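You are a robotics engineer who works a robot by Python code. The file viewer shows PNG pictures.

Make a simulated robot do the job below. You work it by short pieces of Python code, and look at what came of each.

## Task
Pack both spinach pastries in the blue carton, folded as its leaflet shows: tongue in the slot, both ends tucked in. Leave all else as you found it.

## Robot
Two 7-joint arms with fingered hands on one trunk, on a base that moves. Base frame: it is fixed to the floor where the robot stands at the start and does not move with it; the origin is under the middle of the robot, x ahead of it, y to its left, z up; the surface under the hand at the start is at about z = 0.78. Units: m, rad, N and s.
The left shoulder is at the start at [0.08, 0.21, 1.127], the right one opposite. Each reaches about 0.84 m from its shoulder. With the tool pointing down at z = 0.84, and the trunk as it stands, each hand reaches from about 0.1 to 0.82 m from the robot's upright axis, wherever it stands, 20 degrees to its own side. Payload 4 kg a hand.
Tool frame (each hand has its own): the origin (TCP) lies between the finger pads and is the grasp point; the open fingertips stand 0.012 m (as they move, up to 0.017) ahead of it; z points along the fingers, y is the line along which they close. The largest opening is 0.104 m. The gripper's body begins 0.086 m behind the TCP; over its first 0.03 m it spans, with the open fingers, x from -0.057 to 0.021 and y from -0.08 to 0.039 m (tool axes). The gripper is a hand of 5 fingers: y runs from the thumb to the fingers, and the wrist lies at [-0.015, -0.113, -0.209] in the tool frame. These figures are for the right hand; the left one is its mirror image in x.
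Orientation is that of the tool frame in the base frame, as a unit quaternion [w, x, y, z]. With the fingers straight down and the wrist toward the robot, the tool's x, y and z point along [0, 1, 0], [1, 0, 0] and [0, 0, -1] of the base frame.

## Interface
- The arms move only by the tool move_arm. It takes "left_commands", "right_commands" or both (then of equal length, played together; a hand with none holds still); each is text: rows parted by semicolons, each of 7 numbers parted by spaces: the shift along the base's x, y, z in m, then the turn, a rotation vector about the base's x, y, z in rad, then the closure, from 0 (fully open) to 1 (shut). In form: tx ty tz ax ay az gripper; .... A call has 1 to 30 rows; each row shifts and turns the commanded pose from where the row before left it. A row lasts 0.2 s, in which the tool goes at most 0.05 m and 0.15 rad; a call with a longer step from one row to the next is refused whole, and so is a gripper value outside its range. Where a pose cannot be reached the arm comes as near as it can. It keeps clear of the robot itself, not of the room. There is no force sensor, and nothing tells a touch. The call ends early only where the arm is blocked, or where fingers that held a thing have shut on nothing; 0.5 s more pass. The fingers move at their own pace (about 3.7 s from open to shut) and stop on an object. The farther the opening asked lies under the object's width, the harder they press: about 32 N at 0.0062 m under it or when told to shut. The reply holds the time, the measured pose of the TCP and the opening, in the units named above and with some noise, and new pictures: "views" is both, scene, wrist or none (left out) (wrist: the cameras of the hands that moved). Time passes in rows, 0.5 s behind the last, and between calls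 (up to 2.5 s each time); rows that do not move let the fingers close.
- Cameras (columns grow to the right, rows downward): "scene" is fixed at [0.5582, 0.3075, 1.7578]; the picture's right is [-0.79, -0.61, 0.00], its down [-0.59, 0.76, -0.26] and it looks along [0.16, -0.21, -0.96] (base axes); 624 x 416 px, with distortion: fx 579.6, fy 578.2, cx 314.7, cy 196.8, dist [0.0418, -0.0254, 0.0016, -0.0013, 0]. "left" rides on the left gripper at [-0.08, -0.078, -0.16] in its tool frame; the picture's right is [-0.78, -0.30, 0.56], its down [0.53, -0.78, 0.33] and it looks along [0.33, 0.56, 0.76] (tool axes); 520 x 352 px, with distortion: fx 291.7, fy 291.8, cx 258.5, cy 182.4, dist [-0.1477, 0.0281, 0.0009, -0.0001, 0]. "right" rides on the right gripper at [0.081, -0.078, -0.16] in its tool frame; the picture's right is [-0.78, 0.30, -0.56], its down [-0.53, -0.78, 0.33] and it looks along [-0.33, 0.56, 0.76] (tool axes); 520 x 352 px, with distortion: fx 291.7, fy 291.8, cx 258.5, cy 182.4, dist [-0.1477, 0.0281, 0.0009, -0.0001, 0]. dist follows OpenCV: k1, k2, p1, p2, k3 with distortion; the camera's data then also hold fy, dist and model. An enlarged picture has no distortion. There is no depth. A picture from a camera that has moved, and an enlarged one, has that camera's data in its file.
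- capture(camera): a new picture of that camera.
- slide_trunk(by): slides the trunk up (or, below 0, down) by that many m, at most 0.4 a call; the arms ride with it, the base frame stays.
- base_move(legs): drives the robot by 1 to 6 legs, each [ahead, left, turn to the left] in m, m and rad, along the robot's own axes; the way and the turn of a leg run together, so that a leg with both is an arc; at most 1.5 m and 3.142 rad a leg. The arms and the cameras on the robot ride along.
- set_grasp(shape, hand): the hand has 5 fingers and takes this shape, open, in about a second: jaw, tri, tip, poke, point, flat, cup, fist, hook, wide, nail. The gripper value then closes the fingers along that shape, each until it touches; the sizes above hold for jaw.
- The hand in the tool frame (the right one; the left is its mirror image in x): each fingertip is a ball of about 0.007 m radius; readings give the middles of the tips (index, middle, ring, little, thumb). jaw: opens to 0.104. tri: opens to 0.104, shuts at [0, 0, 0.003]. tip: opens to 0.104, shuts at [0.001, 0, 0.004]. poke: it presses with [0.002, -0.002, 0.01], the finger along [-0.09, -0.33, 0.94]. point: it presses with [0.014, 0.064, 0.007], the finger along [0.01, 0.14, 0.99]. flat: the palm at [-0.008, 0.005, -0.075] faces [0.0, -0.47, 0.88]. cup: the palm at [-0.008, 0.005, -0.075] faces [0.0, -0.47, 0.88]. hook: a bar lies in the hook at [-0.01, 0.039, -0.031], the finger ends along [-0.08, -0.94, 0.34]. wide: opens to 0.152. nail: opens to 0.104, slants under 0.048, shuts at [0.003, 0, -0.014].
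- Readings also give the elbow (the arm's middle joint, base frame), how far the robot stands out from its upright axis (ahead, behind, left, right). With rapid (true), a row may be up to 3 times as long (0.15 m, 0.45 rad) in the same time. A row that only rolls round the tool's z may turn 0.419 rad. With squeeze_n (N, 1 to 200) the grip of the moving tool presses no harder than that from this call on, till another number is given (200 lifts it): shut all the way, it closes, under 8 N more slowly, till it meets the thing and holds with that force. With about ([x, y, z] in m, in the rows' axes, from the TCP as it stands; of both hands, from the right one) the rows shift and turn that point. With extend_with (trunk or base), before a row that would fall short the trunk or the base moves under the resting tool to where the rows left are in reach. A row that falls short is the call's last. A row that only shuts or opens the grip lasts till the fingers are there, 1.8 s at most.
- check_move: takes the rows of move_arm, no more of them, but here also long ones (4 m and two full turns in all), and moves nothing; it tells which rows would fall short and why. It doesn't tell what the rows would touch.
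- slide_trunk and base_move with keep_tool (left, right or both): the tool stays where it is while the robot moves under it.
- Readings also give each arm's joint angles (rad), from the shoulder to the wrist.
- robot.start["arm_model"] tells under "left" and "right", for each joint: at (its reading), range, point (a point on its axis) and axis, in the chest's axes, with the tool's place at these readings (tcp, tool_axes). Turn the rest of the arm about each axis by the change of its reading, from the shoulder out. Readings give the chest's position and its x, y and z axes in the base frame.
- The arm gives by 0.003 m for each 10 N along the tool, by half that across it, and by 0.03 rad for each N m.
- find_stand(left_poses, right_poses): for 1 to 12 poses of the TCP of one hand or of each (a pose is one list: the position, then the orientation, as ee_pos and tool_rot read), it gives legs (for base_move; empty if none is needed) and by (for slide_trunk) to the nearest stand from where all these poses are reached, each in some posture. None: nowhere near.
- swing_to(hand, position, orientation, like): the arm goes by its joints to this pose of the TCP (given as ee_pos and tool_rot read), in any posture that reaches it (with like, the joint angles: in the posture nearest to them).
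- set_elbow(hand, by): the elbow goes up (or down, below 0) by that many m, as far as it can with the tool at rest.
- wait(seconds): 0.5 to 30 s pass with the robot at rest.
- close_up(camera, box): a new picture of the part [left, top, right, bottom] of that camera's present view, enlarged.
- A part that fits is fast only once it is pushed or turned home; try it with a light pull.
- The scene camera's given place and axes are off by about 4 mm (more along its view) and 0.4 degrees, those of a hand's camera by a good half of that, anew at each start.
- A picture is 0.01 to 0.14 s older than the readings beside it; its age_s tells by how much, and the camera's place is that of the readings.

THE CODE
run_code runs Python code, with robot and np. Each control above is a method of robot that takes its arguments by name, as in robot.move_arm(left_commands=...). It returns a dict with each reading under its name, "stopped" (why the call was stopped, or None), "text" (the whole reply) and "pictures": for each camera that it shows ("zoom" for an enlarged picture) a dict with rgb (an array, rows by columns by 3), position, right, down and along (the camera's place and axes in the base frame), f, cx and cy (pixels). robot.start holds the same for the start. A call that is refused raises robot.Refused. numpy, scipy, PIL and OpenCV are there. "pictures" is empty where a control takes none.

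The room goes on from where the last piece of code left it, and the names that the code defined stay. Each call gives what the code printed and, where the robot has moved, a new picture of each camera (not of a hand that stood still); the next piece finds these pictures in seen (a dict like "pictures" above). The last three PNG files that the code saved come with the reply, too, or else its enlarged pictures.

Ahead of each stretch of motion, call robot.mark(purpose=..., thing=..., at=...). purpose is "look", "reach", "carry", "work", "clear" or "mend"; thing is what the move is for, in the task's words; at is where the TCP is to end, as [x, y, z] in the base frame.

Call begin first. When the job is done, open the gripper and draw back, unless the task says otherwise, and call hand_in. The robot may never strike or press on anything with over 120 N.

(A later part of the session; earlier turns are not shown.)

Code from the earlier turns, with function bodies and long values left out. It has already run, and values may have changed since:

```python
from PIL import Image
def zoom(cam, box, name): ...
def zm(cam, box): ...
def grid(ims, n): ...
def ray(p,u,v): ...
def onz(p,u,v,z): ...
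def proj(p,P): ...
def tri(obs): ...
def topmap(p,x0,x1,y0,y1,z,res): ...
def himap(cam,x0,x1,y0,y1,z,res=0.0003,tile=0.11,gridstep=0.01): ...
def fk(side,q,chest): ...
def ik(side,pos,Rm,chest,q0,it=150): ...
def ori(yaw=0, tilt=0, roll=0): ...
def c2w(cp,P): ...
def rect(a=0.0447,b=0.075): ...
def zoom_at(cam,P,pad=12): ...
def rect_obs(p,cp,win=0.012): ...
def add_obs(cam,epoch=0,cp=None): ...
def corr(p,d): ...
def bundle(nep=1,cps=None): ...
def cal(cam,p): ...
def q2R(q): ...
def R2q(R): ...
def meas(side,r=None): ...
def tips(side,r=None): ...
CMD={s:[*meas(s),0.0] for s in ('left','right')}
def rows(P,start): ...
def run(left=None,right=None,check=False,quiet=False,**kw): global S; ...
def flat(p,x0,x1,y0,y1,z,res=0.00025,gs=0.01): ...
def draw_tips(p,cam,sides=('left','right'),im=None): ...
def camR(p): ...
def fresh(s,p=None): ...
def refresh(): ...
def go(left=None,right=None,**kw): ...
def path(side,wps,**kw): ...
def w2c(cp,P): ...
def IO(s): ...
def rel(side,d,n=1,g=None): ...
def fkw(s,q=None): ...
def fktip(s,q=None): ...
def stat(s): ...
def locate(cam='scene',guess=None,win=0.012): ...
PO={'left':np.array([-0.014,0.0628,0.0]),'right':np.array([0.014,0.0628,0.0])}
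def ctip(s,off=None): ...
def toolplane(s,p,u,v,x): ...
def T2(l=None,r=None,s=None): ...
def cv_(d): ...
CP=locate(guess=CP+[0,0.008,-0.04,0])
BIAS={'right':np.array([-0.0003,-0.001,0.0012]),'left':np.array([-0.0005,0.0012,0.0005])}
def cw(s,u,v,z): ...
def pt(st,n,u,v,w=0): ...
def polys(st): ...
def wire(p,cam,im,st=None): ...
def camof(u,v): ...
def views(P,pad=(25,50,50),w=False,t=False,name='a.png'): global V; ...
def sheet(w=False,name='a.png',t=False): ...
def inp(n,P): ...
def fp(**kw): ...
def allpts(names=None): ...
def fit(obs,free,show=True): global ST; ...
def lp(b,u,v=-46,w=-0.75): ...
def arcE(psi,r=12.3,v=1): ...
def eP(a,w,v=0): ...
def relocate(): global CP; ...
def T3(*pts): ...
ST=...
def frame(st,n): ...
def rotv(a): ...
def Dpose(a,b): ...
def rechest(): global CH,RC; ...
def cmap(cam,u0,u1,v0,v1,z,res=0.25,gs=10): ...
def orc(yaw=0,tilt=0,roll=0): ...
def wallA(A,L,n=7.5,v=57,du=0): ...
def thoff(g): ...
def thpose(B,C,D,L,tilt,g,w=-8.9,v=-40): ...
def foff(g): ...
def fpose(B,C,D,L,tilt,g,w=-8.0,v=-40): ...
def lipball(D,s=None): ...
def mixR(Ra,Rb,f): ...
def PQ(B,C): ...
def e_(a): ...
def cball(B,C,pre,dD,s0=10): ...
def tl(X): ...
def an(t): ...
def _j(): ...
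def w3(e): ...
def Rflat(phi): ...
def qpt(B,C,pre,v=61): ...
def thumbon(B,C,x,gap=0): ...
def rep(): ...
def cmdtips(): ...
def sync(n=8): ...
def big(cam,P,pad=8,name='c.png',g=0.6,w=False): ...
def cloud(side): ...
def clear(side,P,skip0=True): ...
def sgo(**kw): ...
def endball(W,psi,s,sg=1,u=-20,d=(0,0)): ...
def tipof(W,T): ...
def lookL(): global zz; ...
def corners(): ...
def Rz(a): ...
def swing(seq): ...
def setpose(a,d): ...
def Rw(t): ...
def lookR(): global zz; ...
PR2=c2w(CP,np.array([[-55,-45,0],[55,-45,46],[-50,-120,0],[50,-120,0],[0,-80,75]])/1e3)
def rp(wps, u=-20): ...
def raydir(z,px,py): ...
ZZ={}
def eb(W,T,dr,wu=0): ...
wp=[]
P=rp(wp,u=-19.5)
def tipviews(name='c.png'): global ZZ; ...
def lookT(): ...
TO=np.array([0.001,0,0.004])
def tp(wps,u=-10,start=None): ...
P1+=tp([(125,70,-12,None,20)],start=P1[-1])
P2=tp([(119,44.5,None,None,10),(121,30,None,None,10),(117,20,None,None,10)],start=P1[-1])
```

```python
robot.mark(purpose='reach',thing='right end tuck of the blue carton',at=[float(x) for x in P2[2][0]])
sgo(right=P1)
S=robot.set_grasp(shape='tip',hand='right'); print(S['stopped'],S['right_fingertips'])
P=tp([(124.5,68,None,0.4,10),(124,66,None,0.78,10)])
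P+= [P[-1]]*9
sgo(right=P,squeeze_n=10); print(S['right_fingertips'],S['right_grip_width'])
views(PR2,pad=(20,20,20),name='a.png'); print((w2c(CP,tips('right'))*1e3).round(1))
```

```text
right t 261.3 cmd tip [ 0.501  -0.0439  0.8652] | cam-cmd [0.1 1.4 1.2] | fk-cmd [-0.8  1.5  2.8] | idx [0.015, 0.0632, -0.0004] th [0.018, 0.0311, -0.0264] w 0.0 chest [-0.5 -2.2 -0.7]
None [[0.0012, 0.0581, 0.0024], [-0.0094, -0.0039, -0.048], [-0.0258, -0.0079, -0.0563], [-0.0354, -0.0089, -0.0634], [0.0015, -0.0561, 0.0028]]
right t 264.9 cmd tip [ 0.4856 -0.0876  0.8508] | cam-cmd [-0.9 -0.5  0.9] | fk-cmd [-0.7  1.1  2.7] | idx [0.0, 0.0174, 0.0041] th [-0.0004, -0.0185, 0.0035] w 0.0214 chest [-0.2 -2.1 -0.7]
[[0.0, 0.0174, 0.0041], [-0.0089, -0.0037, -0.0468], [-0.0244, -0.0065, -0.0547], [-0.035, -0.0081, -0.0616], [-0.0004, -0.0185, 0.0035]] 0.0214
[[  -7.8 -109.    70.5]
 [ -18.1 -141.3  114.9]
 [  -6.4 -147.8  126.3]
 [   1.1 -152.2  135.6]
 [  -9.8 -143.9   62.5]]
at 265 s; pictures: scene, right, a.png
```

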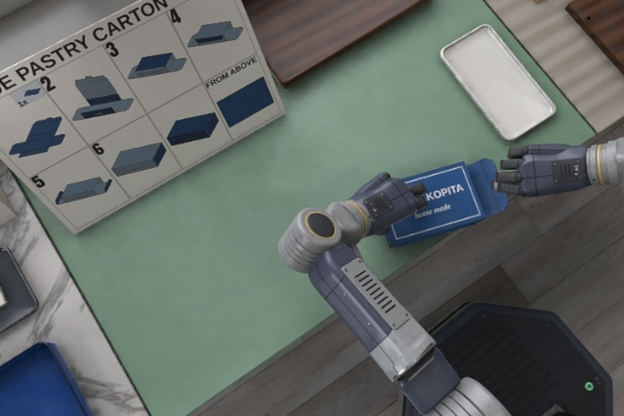

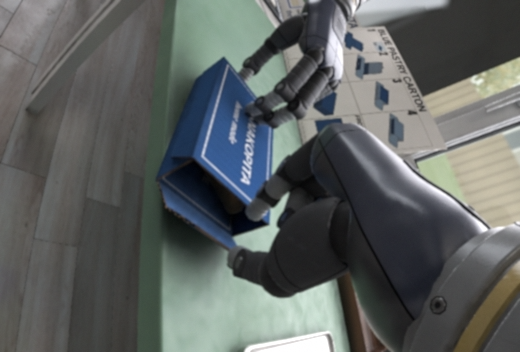

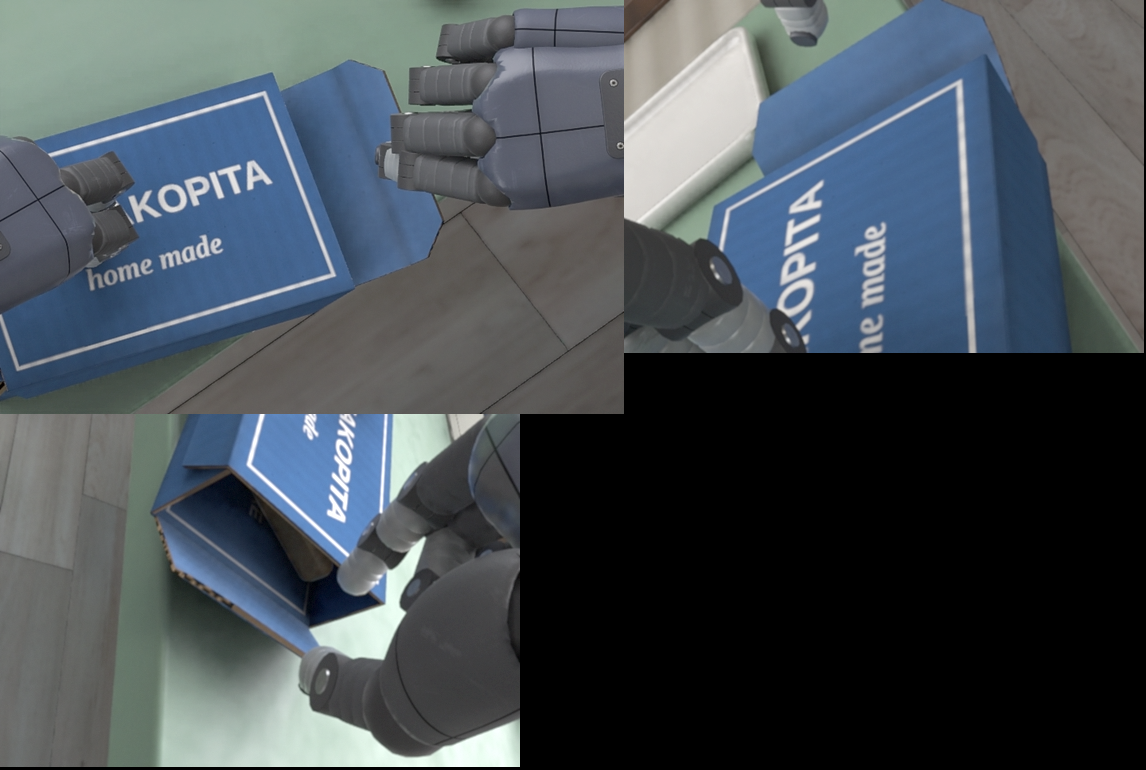

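```python
fit([('TR',36.3,-147,384,71),('TR',48.5,-133,351,60),('TR',-36.3,-147,442,223),('TR',-48.5,-133,428,257),('C',95.9,-80,-1.4,272,73),('C',198.3,-80,-1.4,353,287),
('TR',36.3,-147,760,103),('TR',48.5,-133,754,151),('TR',-48.5,-133,984,16),('C',198.3,-80,-1.4,989,55),('C',95.9,-80,-1.4,714,204),
('TR',-48.5,-133,173,569),('C',198.3,-80,-1.4,230,467),('C',95.9,-80,-1.4,386,602)],['x','y','yaw','R','TR'],False)
sheet(True,'b.png',True)
print(tipof(ST['R'],ST['TR']),(w2c(CP,tips('right'))*1e3).round(1)[[0,4]], (w2c(CP,ctip('right',TO)+BIAS['right'])*1e3).round(1))
p_,R_=meas('right')
zz=big('right',p_+np.array([[0,0.03,0.02],[0,-0.04,0.02],[0,0.05,-0.08],[0,-0.04,-0.05]])@R_.T,6)
```

```text
x=0.5545(0.00052)  y=-0.003706(0.00048)  yaw=-35.42(0.26)  R=33.74(1.2)  TR=22.83(3.5) | res mm [0.8 0.6 0.4 0.9 0.8 0.8 0.8 0.4 0.9 1.3 0.5 2.3 1.6 0.8] cam [ 1.2  0.3  0.4 -0.4  6.2  2.3  1.5  1.7  1.8 -1.  -1.5 -2. ]
[128.7017  43.4891] [[  -8.  -109.2   70.5]
 [ -10.  -144.1   62.5]] [[ -10.2 -124.2   66. ]]
at 265 s; pictures: b.png, c.png
```

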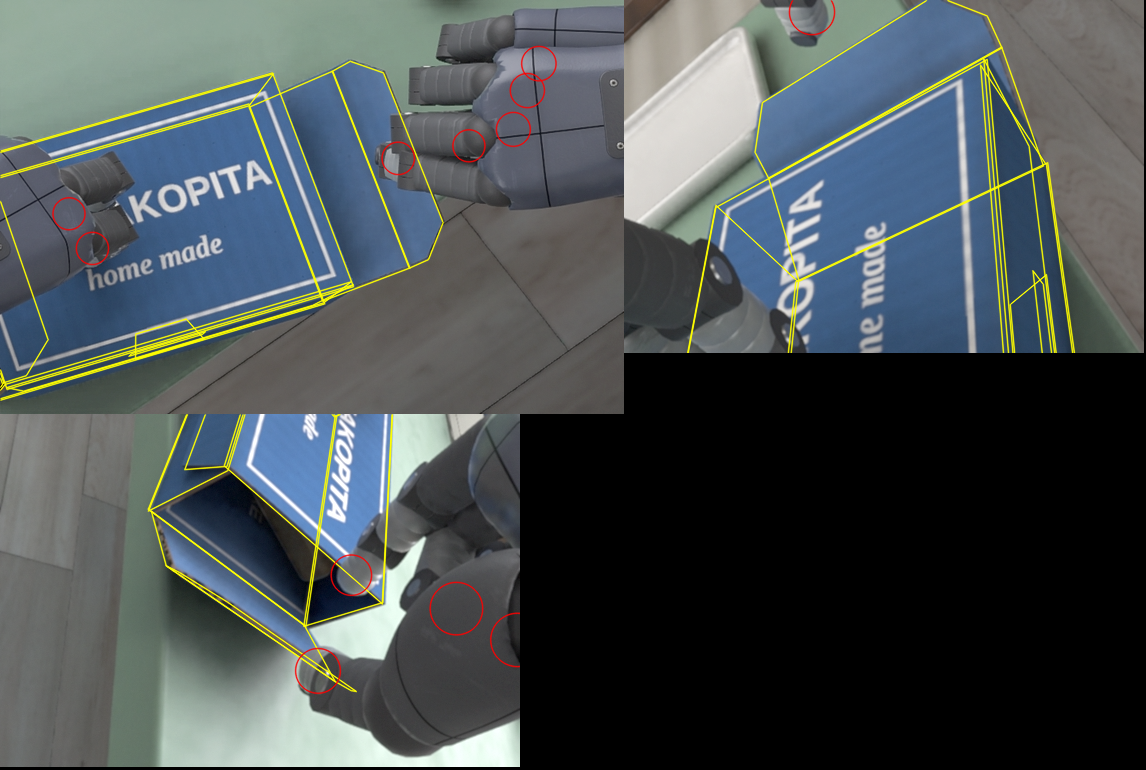

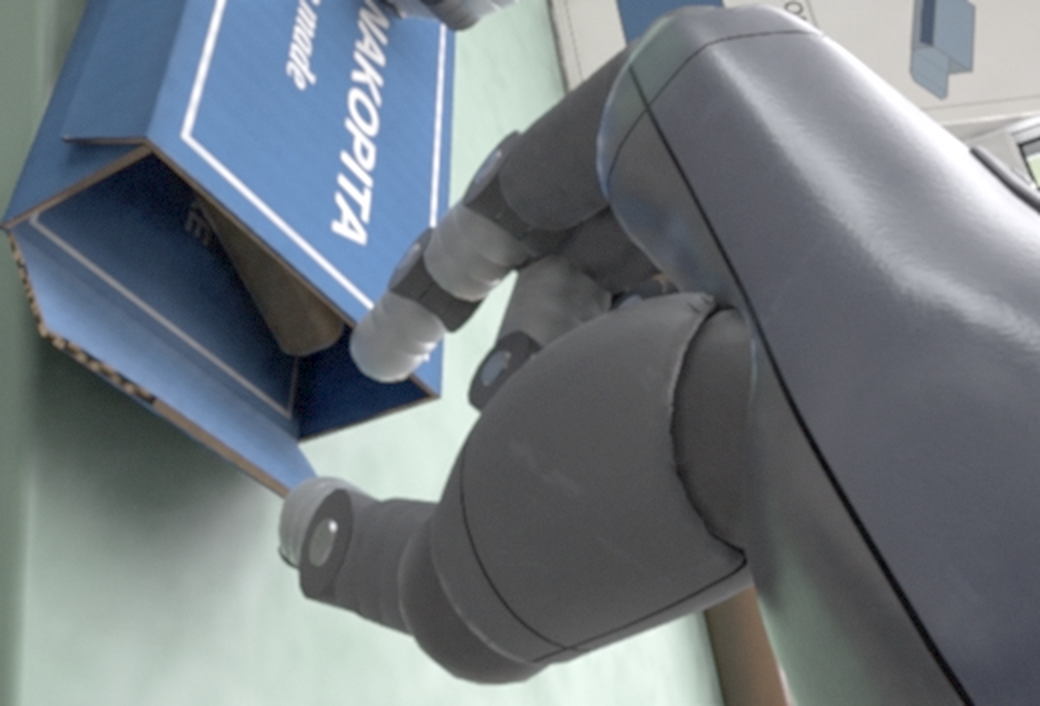

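```python
def pin(W,T,s=18): return np.array([80,-0.7])+42*e_(W)+s*e_(W+T)-np.array([1.5,1.0])
P=tp([(*pin(33.7,23),-28,None,7)])
P+=tp([(*pin(33.7,23),None,1.0,7)],start=P[-1])
print(len(P),pin(33.7,23))
robot.mark(purpose='reach',thing='right end tuck of the blue carton',at=[float(x) for x in P[-1][0]])
sgo(right=P,squeeze_n=10); print(S['right_fingertips'],S['right_grip_width'])
lookT()
```

```text
6 [123.3245  36.648 ]
right t 267.9 cmd tip [ 0.4785 -0.0947  0.8207] | cam-cmd [-0.3  0.8 -0.7] | fk-cmd [-0.8  1.4 -0. ] | idx [0.0011, 0.007, 0.0037] th [0.0, -0.0035, 0.0031] w 0.0 chest [-0.2 -2.  -0.1]
[[0.0011, 0.007, 0.0037], [-0.0091, -0.0047, -0.0519], [-0.0257, -0.007, -0.0608], [-0.0361, -0.0077, -0.0664], [0.0, -0.0035, 0.0031]] 0.0
right [[  -9.8 -117.7   38.9]
 [  -9.7 -127.3   34.4]] cmd [[-19.3 -67.9  67.9]]
scene [-177.  256.  977.] elev 111.7 mm/px 0.118
left [-116.  147.  186.] elev 150.8 mm/px 0.1095
right [-144. -248.  112.] elev 29.2 mm/px 0.1014
at 268 s; pictures: scene, right, a.png, c.png
```

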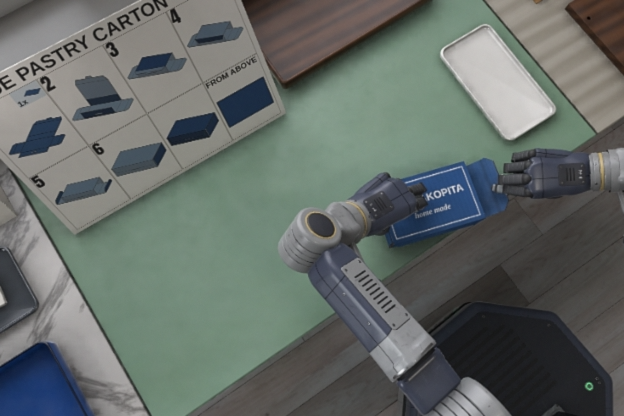

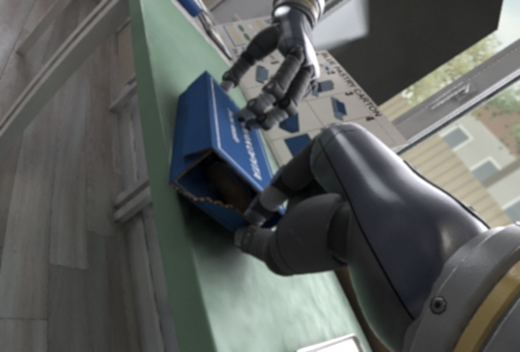

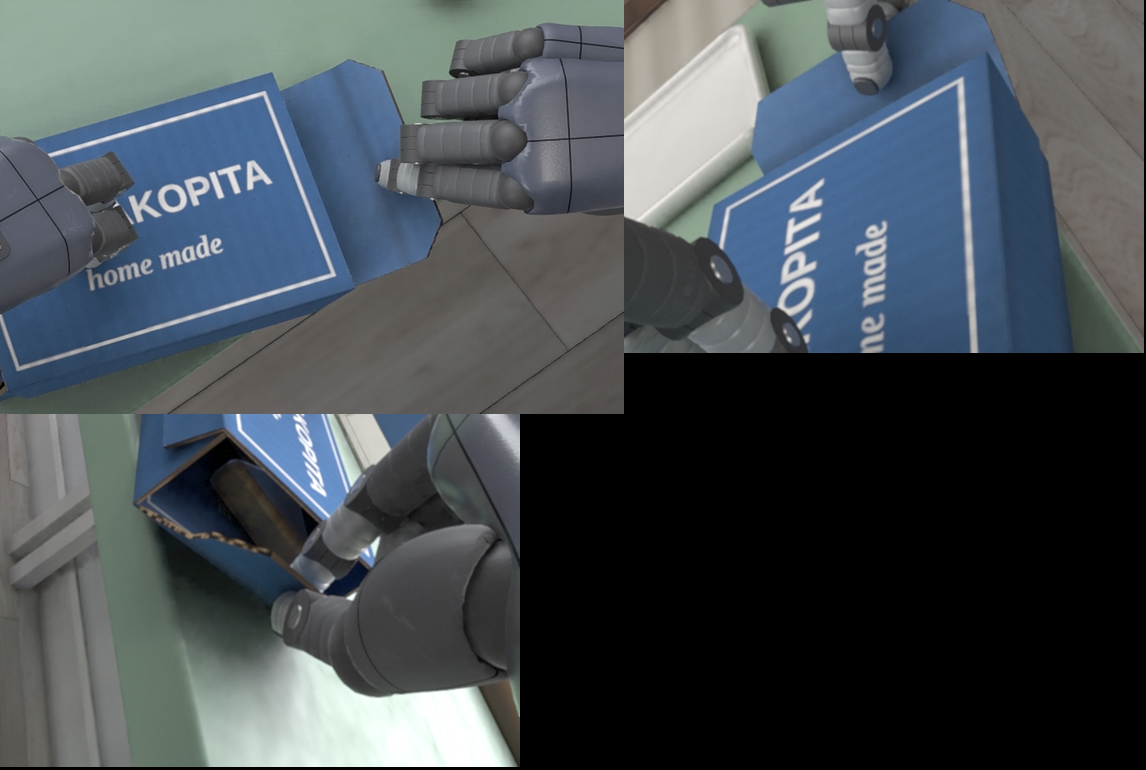

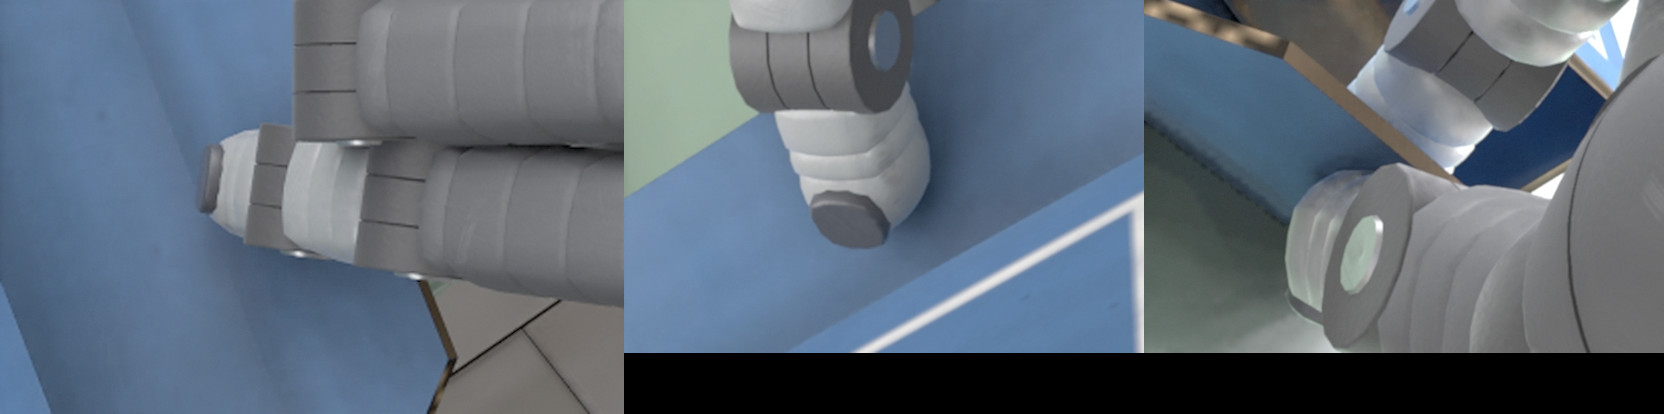

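```python
b0=pin(33.7,23); wp=[]
for f in np.linspace(0,1,11)[1:]:
    W=34-30*f; T=23+80*f
    wp.append((*(b0+pin(W,T,17)-pin(34,23,17)),-28+20*min(1,f*1.6),None,6))
print(np.round([w[:3] for w in wp],1))
P=tp(wp)
robot.mark(purpose='work',thing='right end tuck of the blue carton',at=[float(x) for x in P[-1][0]])
sgo(right=P); print(S['right_fingertips'],S['right_grip_width'])
lookT()
```

```text
[[123.2  35.5 -24.8]
 [123.   34.3 -21.6]
 [122.6  32.8 -18.4]
 [122.   31.2 -15.2]
 [121.3  29.4 -12. ]
 [120.5  27.5  -8.8]
 [119.6  25.3  -8. ]
 [118.5  23.1  -8. ]
 [117.4  20.7  -8. ]
 [116.2  18.1  -8. ]]
right t 270.4 cmd tip [ 0.4827 -0.0886  0.8002] | cam-cmd [-2.1 -2.5  1.4] | fk-cmd [-1.1 -2.4  3.8] | idx [0.0011, 0.0064, 0.0033] th [0.0002, -0.0063, 0.0024] w 0.0 chest [-0.9 -2.5 -0.8]
[[0.0011, 0.0064, 0.0033], [-0.0087, -0.0016, -0.0584], [-0.0244, -0.0036, -0.066], [-0.0368, -0.0052, -0.0698], [0.0002, -0.0063, 0.0024]] 0.0
right [[  -9.6 -114.    20.4]
 [  -9.8 -126.8   19.4]] cmd [[-19.5 -53.5  28.4]]
scene [-177.  256.  977.] elev 111.1 mm/px 0.1159
left [-116.  147.  187.] elev 147.4 mm/px 0.1084
right [-145. -211.  132.] elev 49.1 mm/px 0.109
at 270 s; pictures: scene, right, a.png, c.png
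```

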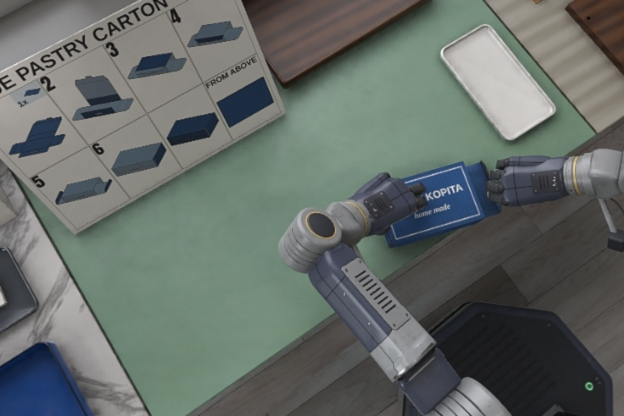

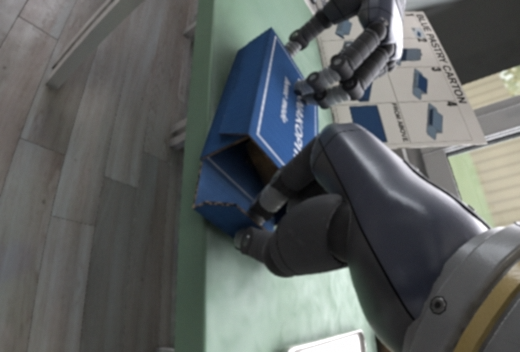

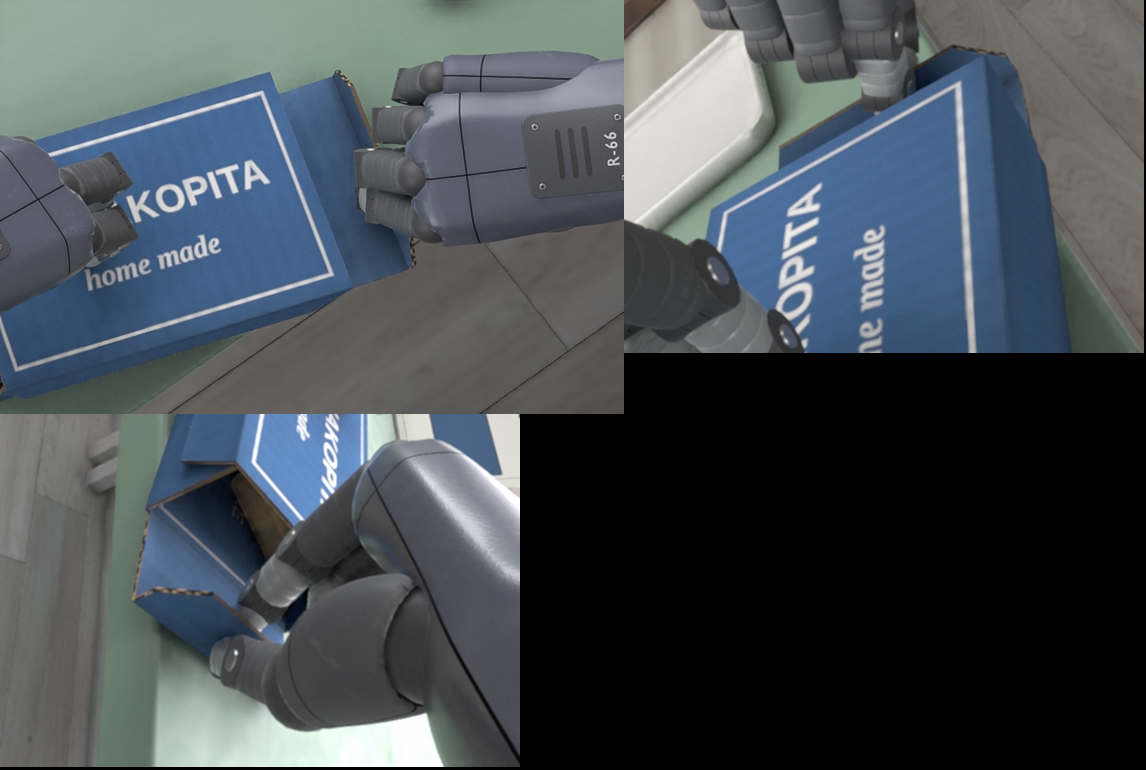

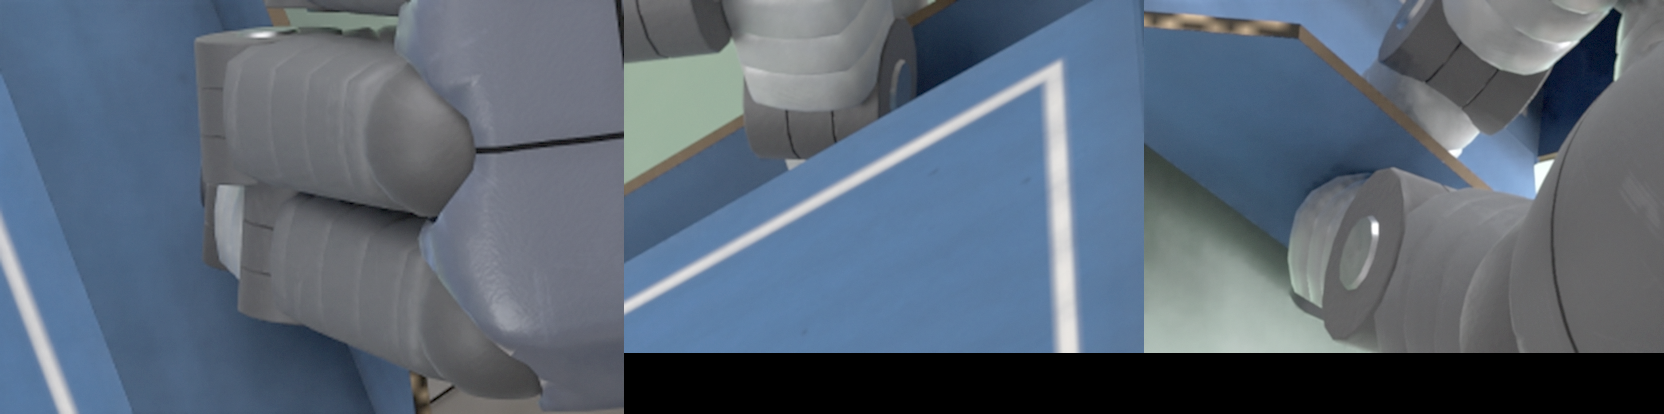

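```python
P=tp([(111.5,16.8,6,None,1.3)])
r=run(right=P,check=True)
if 'every row is in reach' in r['text']:
    robot.mark(purpose='work',thing='right end tuck of the blue carton',at=[float(x) for x in P[-1][0]])
    sgo(right=P); print(S['right_fingertips'],S['right_grip_width'])
    lookT()
```

```text
every row is in reach
right fingertips at the last pose, as now bent (base frame): [[0.485, -0.085, 0.798], [0.473, -0.081, 0.859], [0.482, -0.089, 0.872], [0.489, -0.096, 0.88], [0.478, -0.095, 0.799]]
right t 271.8 cmd tip [ 0.4848 -0.0834  0.7971] | cam-cmd [-0.3 -2.4  1.1] | fk-cmd [-0.4 -2.   3.2] | idx [0.0024, 0.0069, 0.0031] th [-0.0001, -0.0049, 0.0029] w 0.0 chest [-0.6 -1.9 -0.5]
[[0.0024, 0.0069, 0.0031], [-0.0087, -0.0016, -0.0584], [-0.0244, -0.0036, -0.066], [-0.0368, -0.0052, -0.0698], [-0.0001, -0.0049, 0.0029]] 0.0
right [[  -9.4 -107.4   17. ]
 [  -7.9 -119.2   19. ]] cmd [[-19.5 -48.2  11.6]]
scene [-177.  256.  977.] elev 110.7 mm/px 0.1205
left [-118.  148.  185.] elev 146.6 mm/px 0.1074
right [-145. -174.  147.] elev 62.9 mm/px 0.1108
at 272 s; pictures: scene, right, a.png, c.png
```

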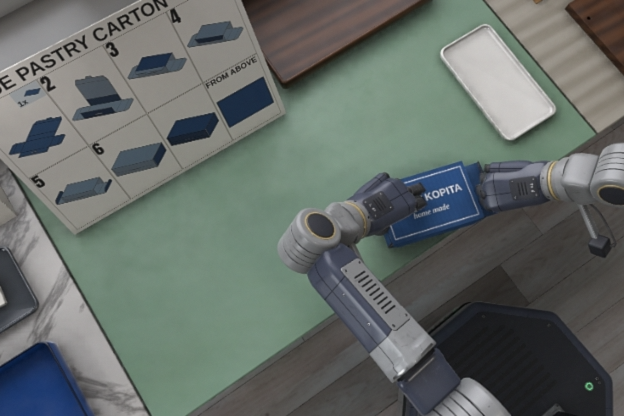

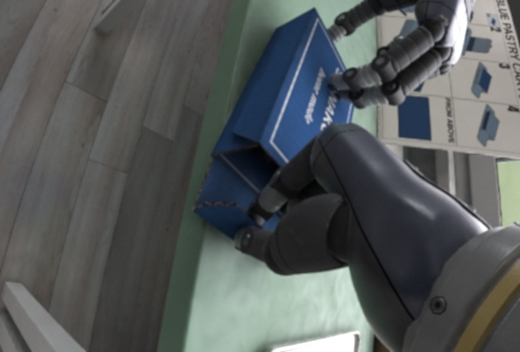

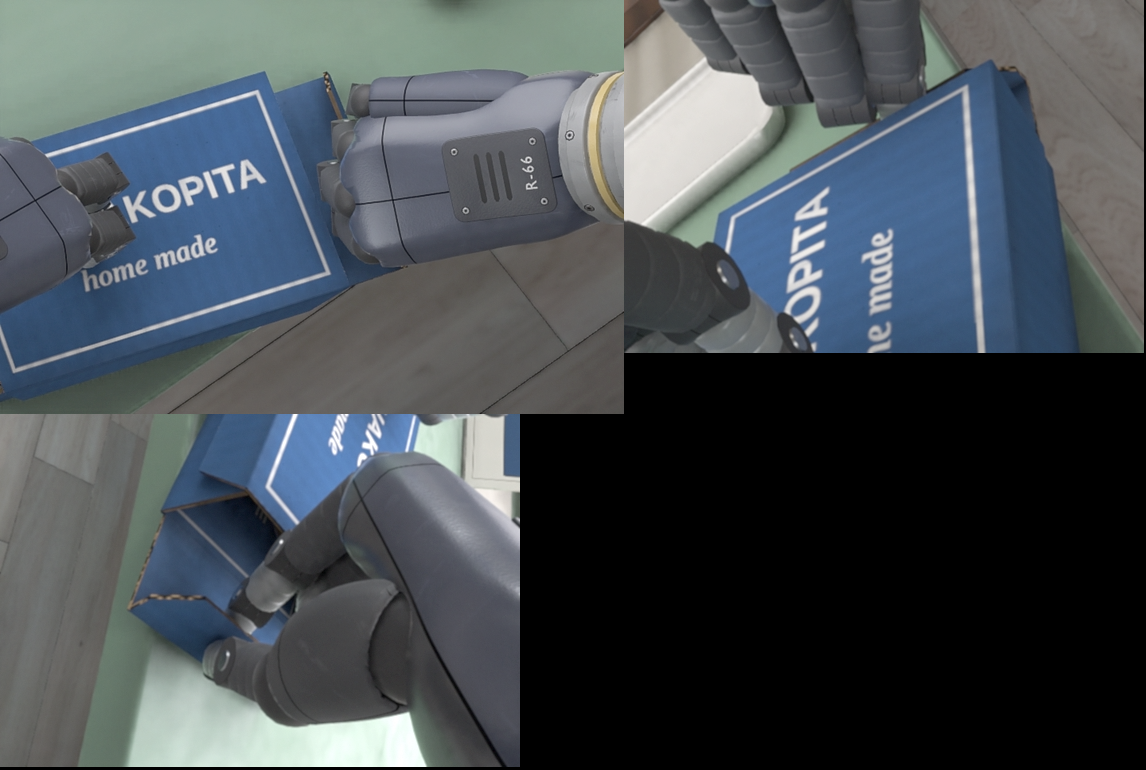

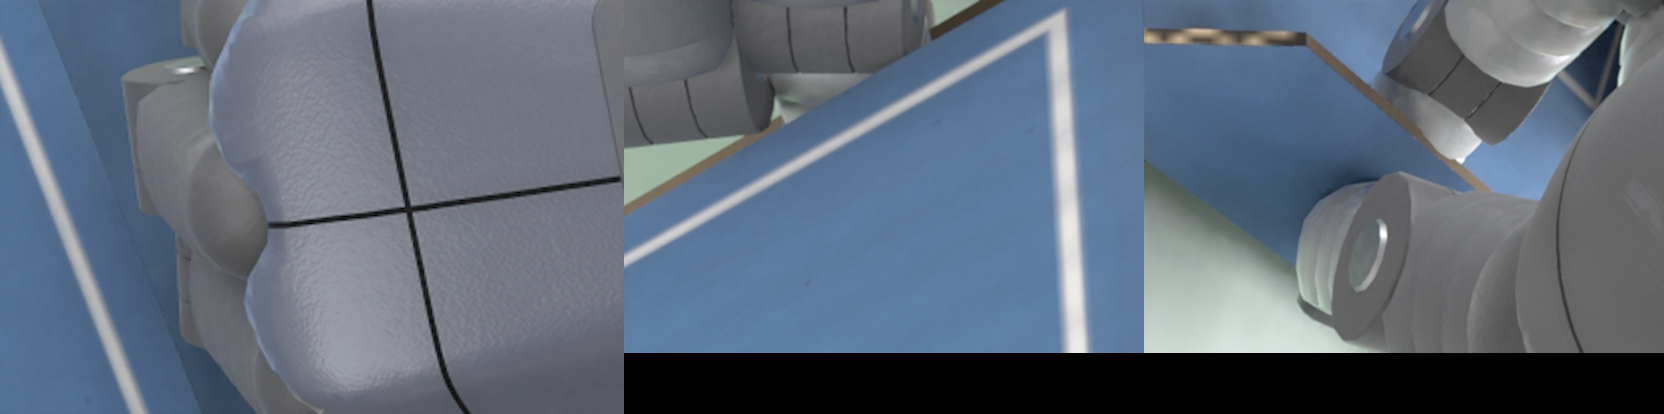

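```python
wp=[]
c0=np.array([111.5,16.8])-pin(4,108,17)
for f in np.linspace(0,1,7)[1:]:
    W=4+41*f; T=108-45*f
    wp.append((*(pin(W,T,17)+c0*(1-f)),6-6*f,None,8))
print(np.round([w[:3] for w in wp],1))
P=tp(wp)
robot.mark(purpose='work',thing='right end wall of the blue carton',at=[float(x) for x in P[-1][0]])
ok=sgo(right=P)
if ok:
    P=tp([(106,45,None,0.85,5),(109,46,None,0.85,1.6),(114,52,-3,None,4),(128,68,-10,None,12),(165,60,-25,None,20)])
    robot.mark(purpose='clear',thing='right end tuck of the blue carton',at=[float(x) for x in P[-1][0]])
    ok=sgo(right=P)
if ok:
    S=robot.set_grasp(shape='point',hand='right'); CMD['right'][2]=0; print(S['stopped'],S['right_fingertips']); refresh()
lookR()
```

```text
[[111.5  21.9   5. ]
 [110.8  26.8   4. ]
 [109.6  31.6   3. ]
 [107.9  36.1   2. ]
 [105.7  40.3   1. ]
 [102.9  44.2   0. ]]
right t 273.5 cmd tip [ 0.4907 -0.0772  0.8252] | cam-cmd [-0.5 -1.8  0.3] | fk-cmd [-0.1  0.5  2.8] | idx [0.0013, 0.0069, 0.0035] th [-0.0006, -0.0035, 0.0035] w 0.0 chest [-0.6  0.1 -0.2]
right t 275.9 cmd tip [ 0.4602 -0.1234  0.8478] | cam-cmd [ 0.3 -0.2 -0.8] | fk-cmd [-0.8  0.2  2.1] | idx [0.0, 0.0156, 0.0039] th [-0.0004, -0.0166, 0.0029] w 0.0152 chest [-0.9 -0.2 -0.5]
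None [[0.0149, 0.0674, -0.0018], [-0.0097, -0.0081, -0.0526], [-0.0255, -0.0098, -0.0582], [-0.038, -0.0112, -0.0615], [0.0181, 0.0315, -0.0266]]
right [[ -21.1 -106.7   90.4]
 [ -34.7 -148.1   94.3]] cmd [[ -19.4 -108.1   88.3]]
at 277 s; pictures: scene, right, a.png, b.png, c.png
```

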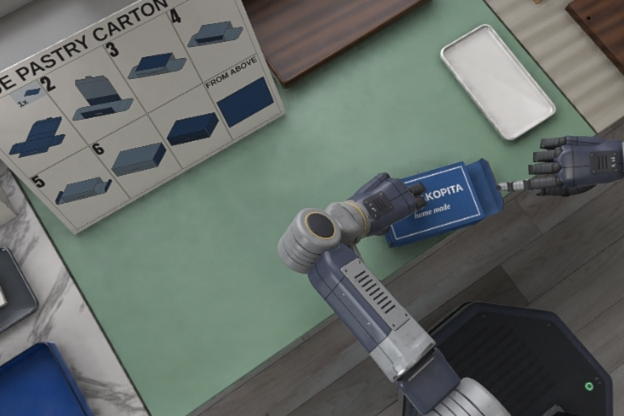

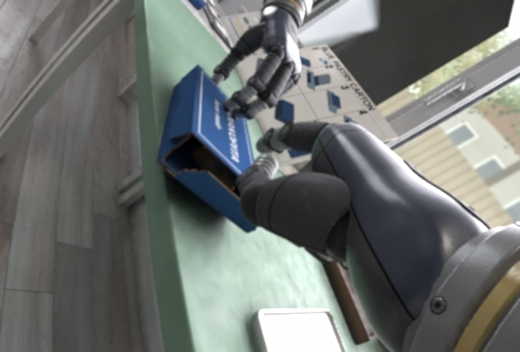

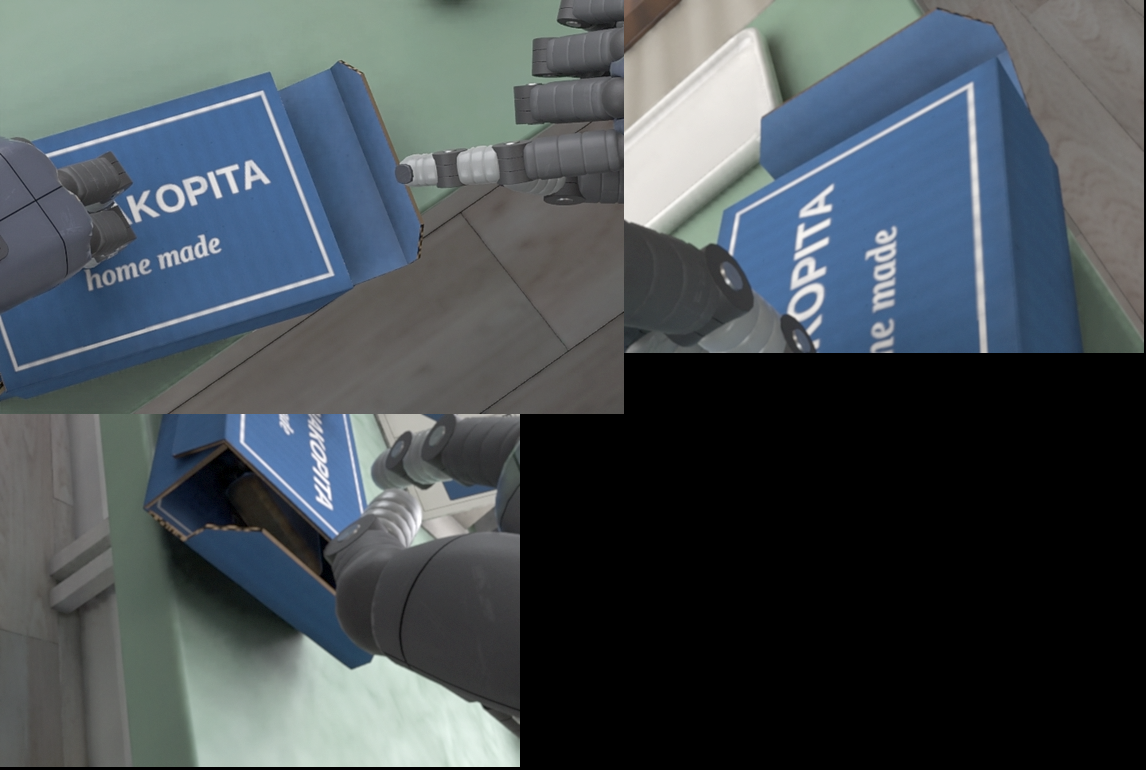

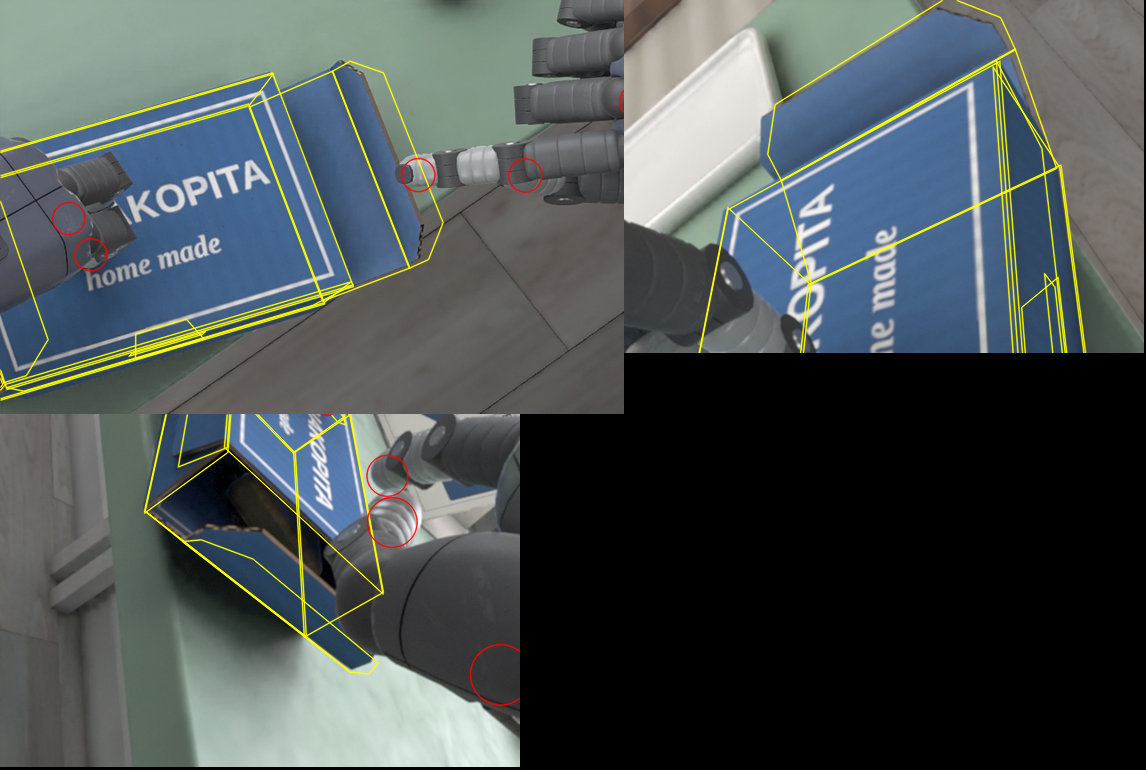

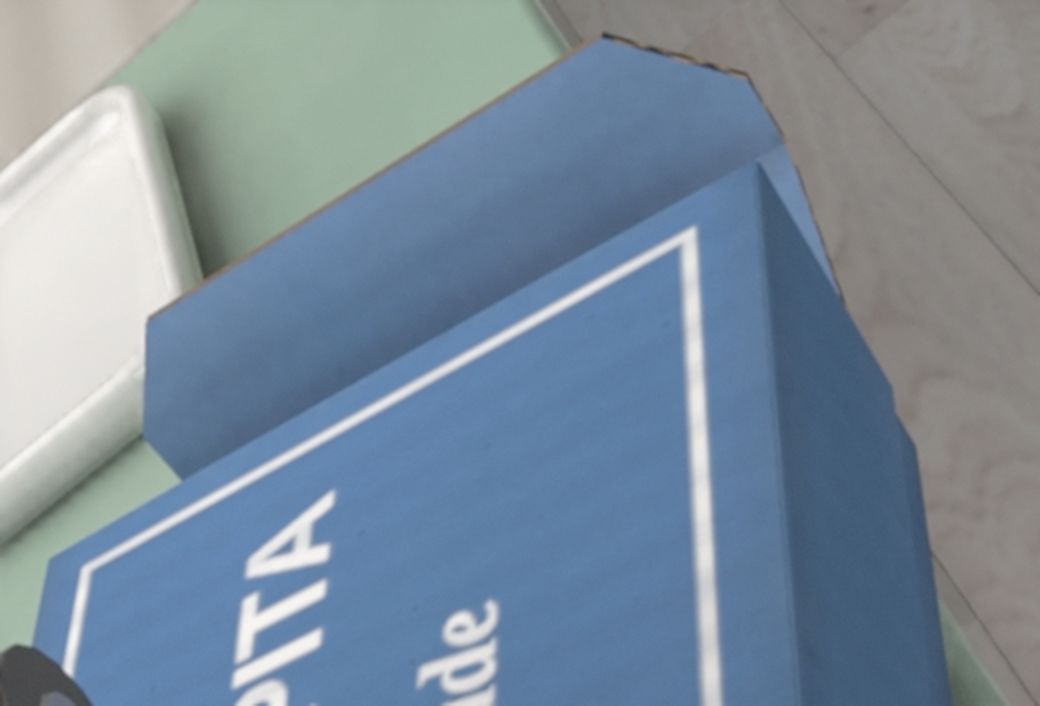

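```python
fit([('TR',36.3,-147,361,72),('TR',48.5,-133,341,61),('TR',-36.3,-147,421,226),('TR',-48.5,-133,419,258),('C',95.9,-80,-1.4,269,72),('C',198.3,-80,-1.4,352,286),
('TR',36.3,-147,762,116),('TR',48.5,-133,760,164),('TR',-48.5,-133,993,25),('TR',-36.3,-147,938,8),('C',198.3,-80,-1.4,998,58),('C',95.9,-80,-1.4,724,207),
('TR',-48.5,-133,208,526),('TR',-36.3,-147,263,530),('TR',48.5,-133,371,660),('C',198.3,-80,-1.4,226,442),('R',-48.5,-122,186,541),('R',48.5,-122,353,668)],['x','y','yaw','R','TR'],False)
sheet(True,'b.png',True); print(tipof(ST['R'],ST['TR']))
```

```text
x=0.5546(0.00052)  y=-0.003162(0.00047)  yaw=-34.89(0.28)  R=34.52(0.87)  TR=46.98(1.8) | res mm [1.1 1.2 0.8 0.7 0.7 0.9 0.5 0.8 0.8 0.3 0.9 0.8 0.2 0.3 0.4 0.7 0.7 0.5] cam [-0.4  0.4 -0.6  0.8  1.5 -0.9 -0.   0.5  0.6 -1.2  0.1  1.3]
[118.2962  47.8298]
at 277 s; pictures: b.png
```

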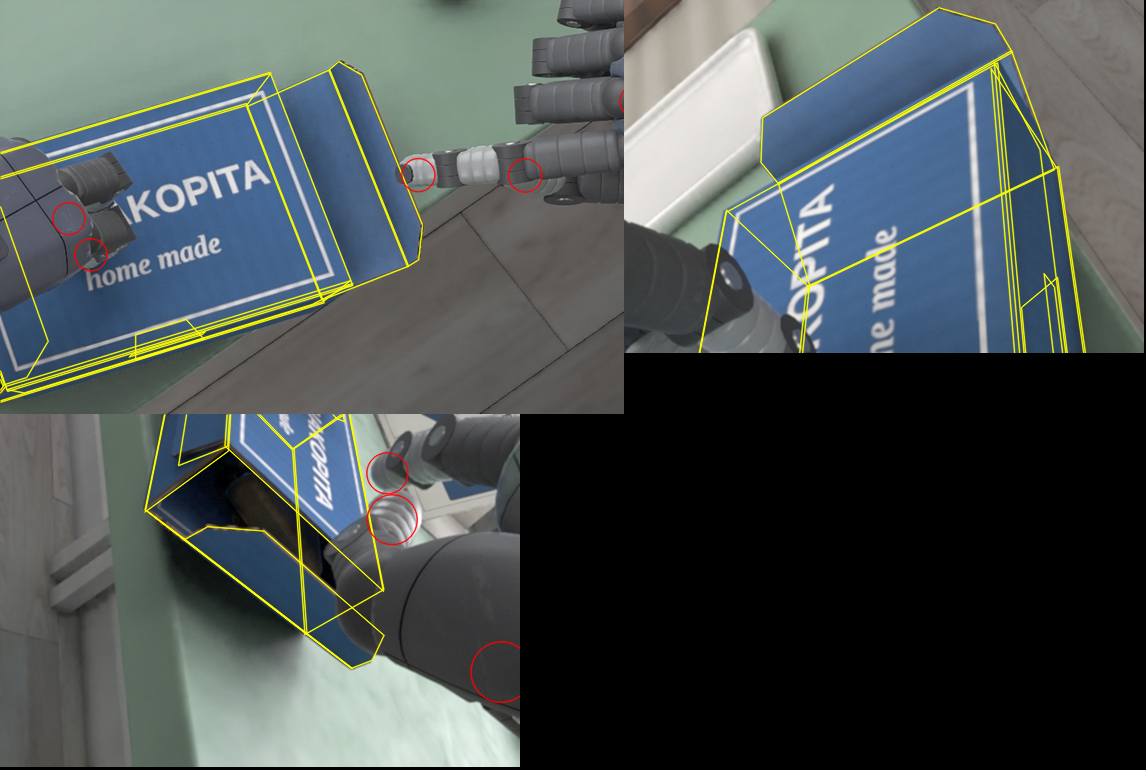

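```python
P=rp([(128,66,-31,12),(134,53,-36,8),(131,43,None,6)],u=-16)
Pb=path('right',[(cw('right',-16,-a,b),None,None,0.005) for a,b in [(126,41.5),(117.2,47.6),(105.8,54.4),(93,58.2),(80.5,59.0)]],off=PO['right'],start=P[-1])
clear('right',(P+Pb)[::3]); r=run(right=P+Pb,check=True)
if 'every row is in reach' in r['text']:
    robot.mark(purpose='reach',thing='right end tuck of the blue carton',at=[float(x) for x in P[-1][0]])
    ok=sgo(right=P,squeeze_n=200)
    if ok and abs(S['right_fingertips'][0][1]-0.063)<0.0015:
        robot.mark(purpose='work',thing='right end of the blue carton',at=[float(x) for x in Pb[-1][0]])
        sgo(right=Pb)
    lookT()
```

```text
[ -18. -116.   80.] t75(0) f73(0) b42(0)
[ -15. -132.   59.] t53(0) f52(0) b46(0)
[ -15. -132.   42.] t37(0) f35(0) b45(0)
[ -15. -124.   43.] t37(0) f36(0) b37(0)
[ -15. -114.   49.] t42(2) f41(1) b27(0)
[ -15. -102.   55.] t45(2) f45(2) b17(0)
[-15. -90.  58.] t46(2) f42(2) b8(0)
every row is in reach
right fingertips at the last pose, as now bent (base frame): [[0.496, -0.059, 0.844], [0.444, -0.136, 0.841], [0.447, -0.151, 0.848], [0.454, -0.162, 0.852], [0.462, -0.084, 0.84]]
right t 279.2 cmd tip [ 0.4674 -0.1029  0.824 ] | cam-cmd [-0.2  0.9  1.2] | fk-cmd [-0.8  1.5  3.3] | idx [0.013, 0.0633, -0.0001] th [0.0183, 0.0314, -0.0269] w 0.0001 chest [-0.3 -0.2  0.1]
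right t 282.6 cmd tip [ 0.4963 -0.0615  0.84  ] | cam-cmd [-1.3 -0.9  1. ] | fk-cmd [-1.6  0.3  2.6] | idx [0.013, 0.0633, -0.0001] th [0.0183, 0.0314, -0.0269] w 0.096 chest [-0.3 -0.4  0.1]
right [[ -15.1  -82.7   59.8]
 [ -31.2 -121.5   59.4]] cmd [[-16.  -80.5  59. ]]
scene [-175.  257.  977.] elev 110.3 mm/px 0.1151
left [-116.  147.  185.] elev 151.5 mm/px 0.1011
right [-142. -266.   79.] elev 5.9 mm/px 0.0938
at 283 s; pictures: scene, right, a.png, c.png
```

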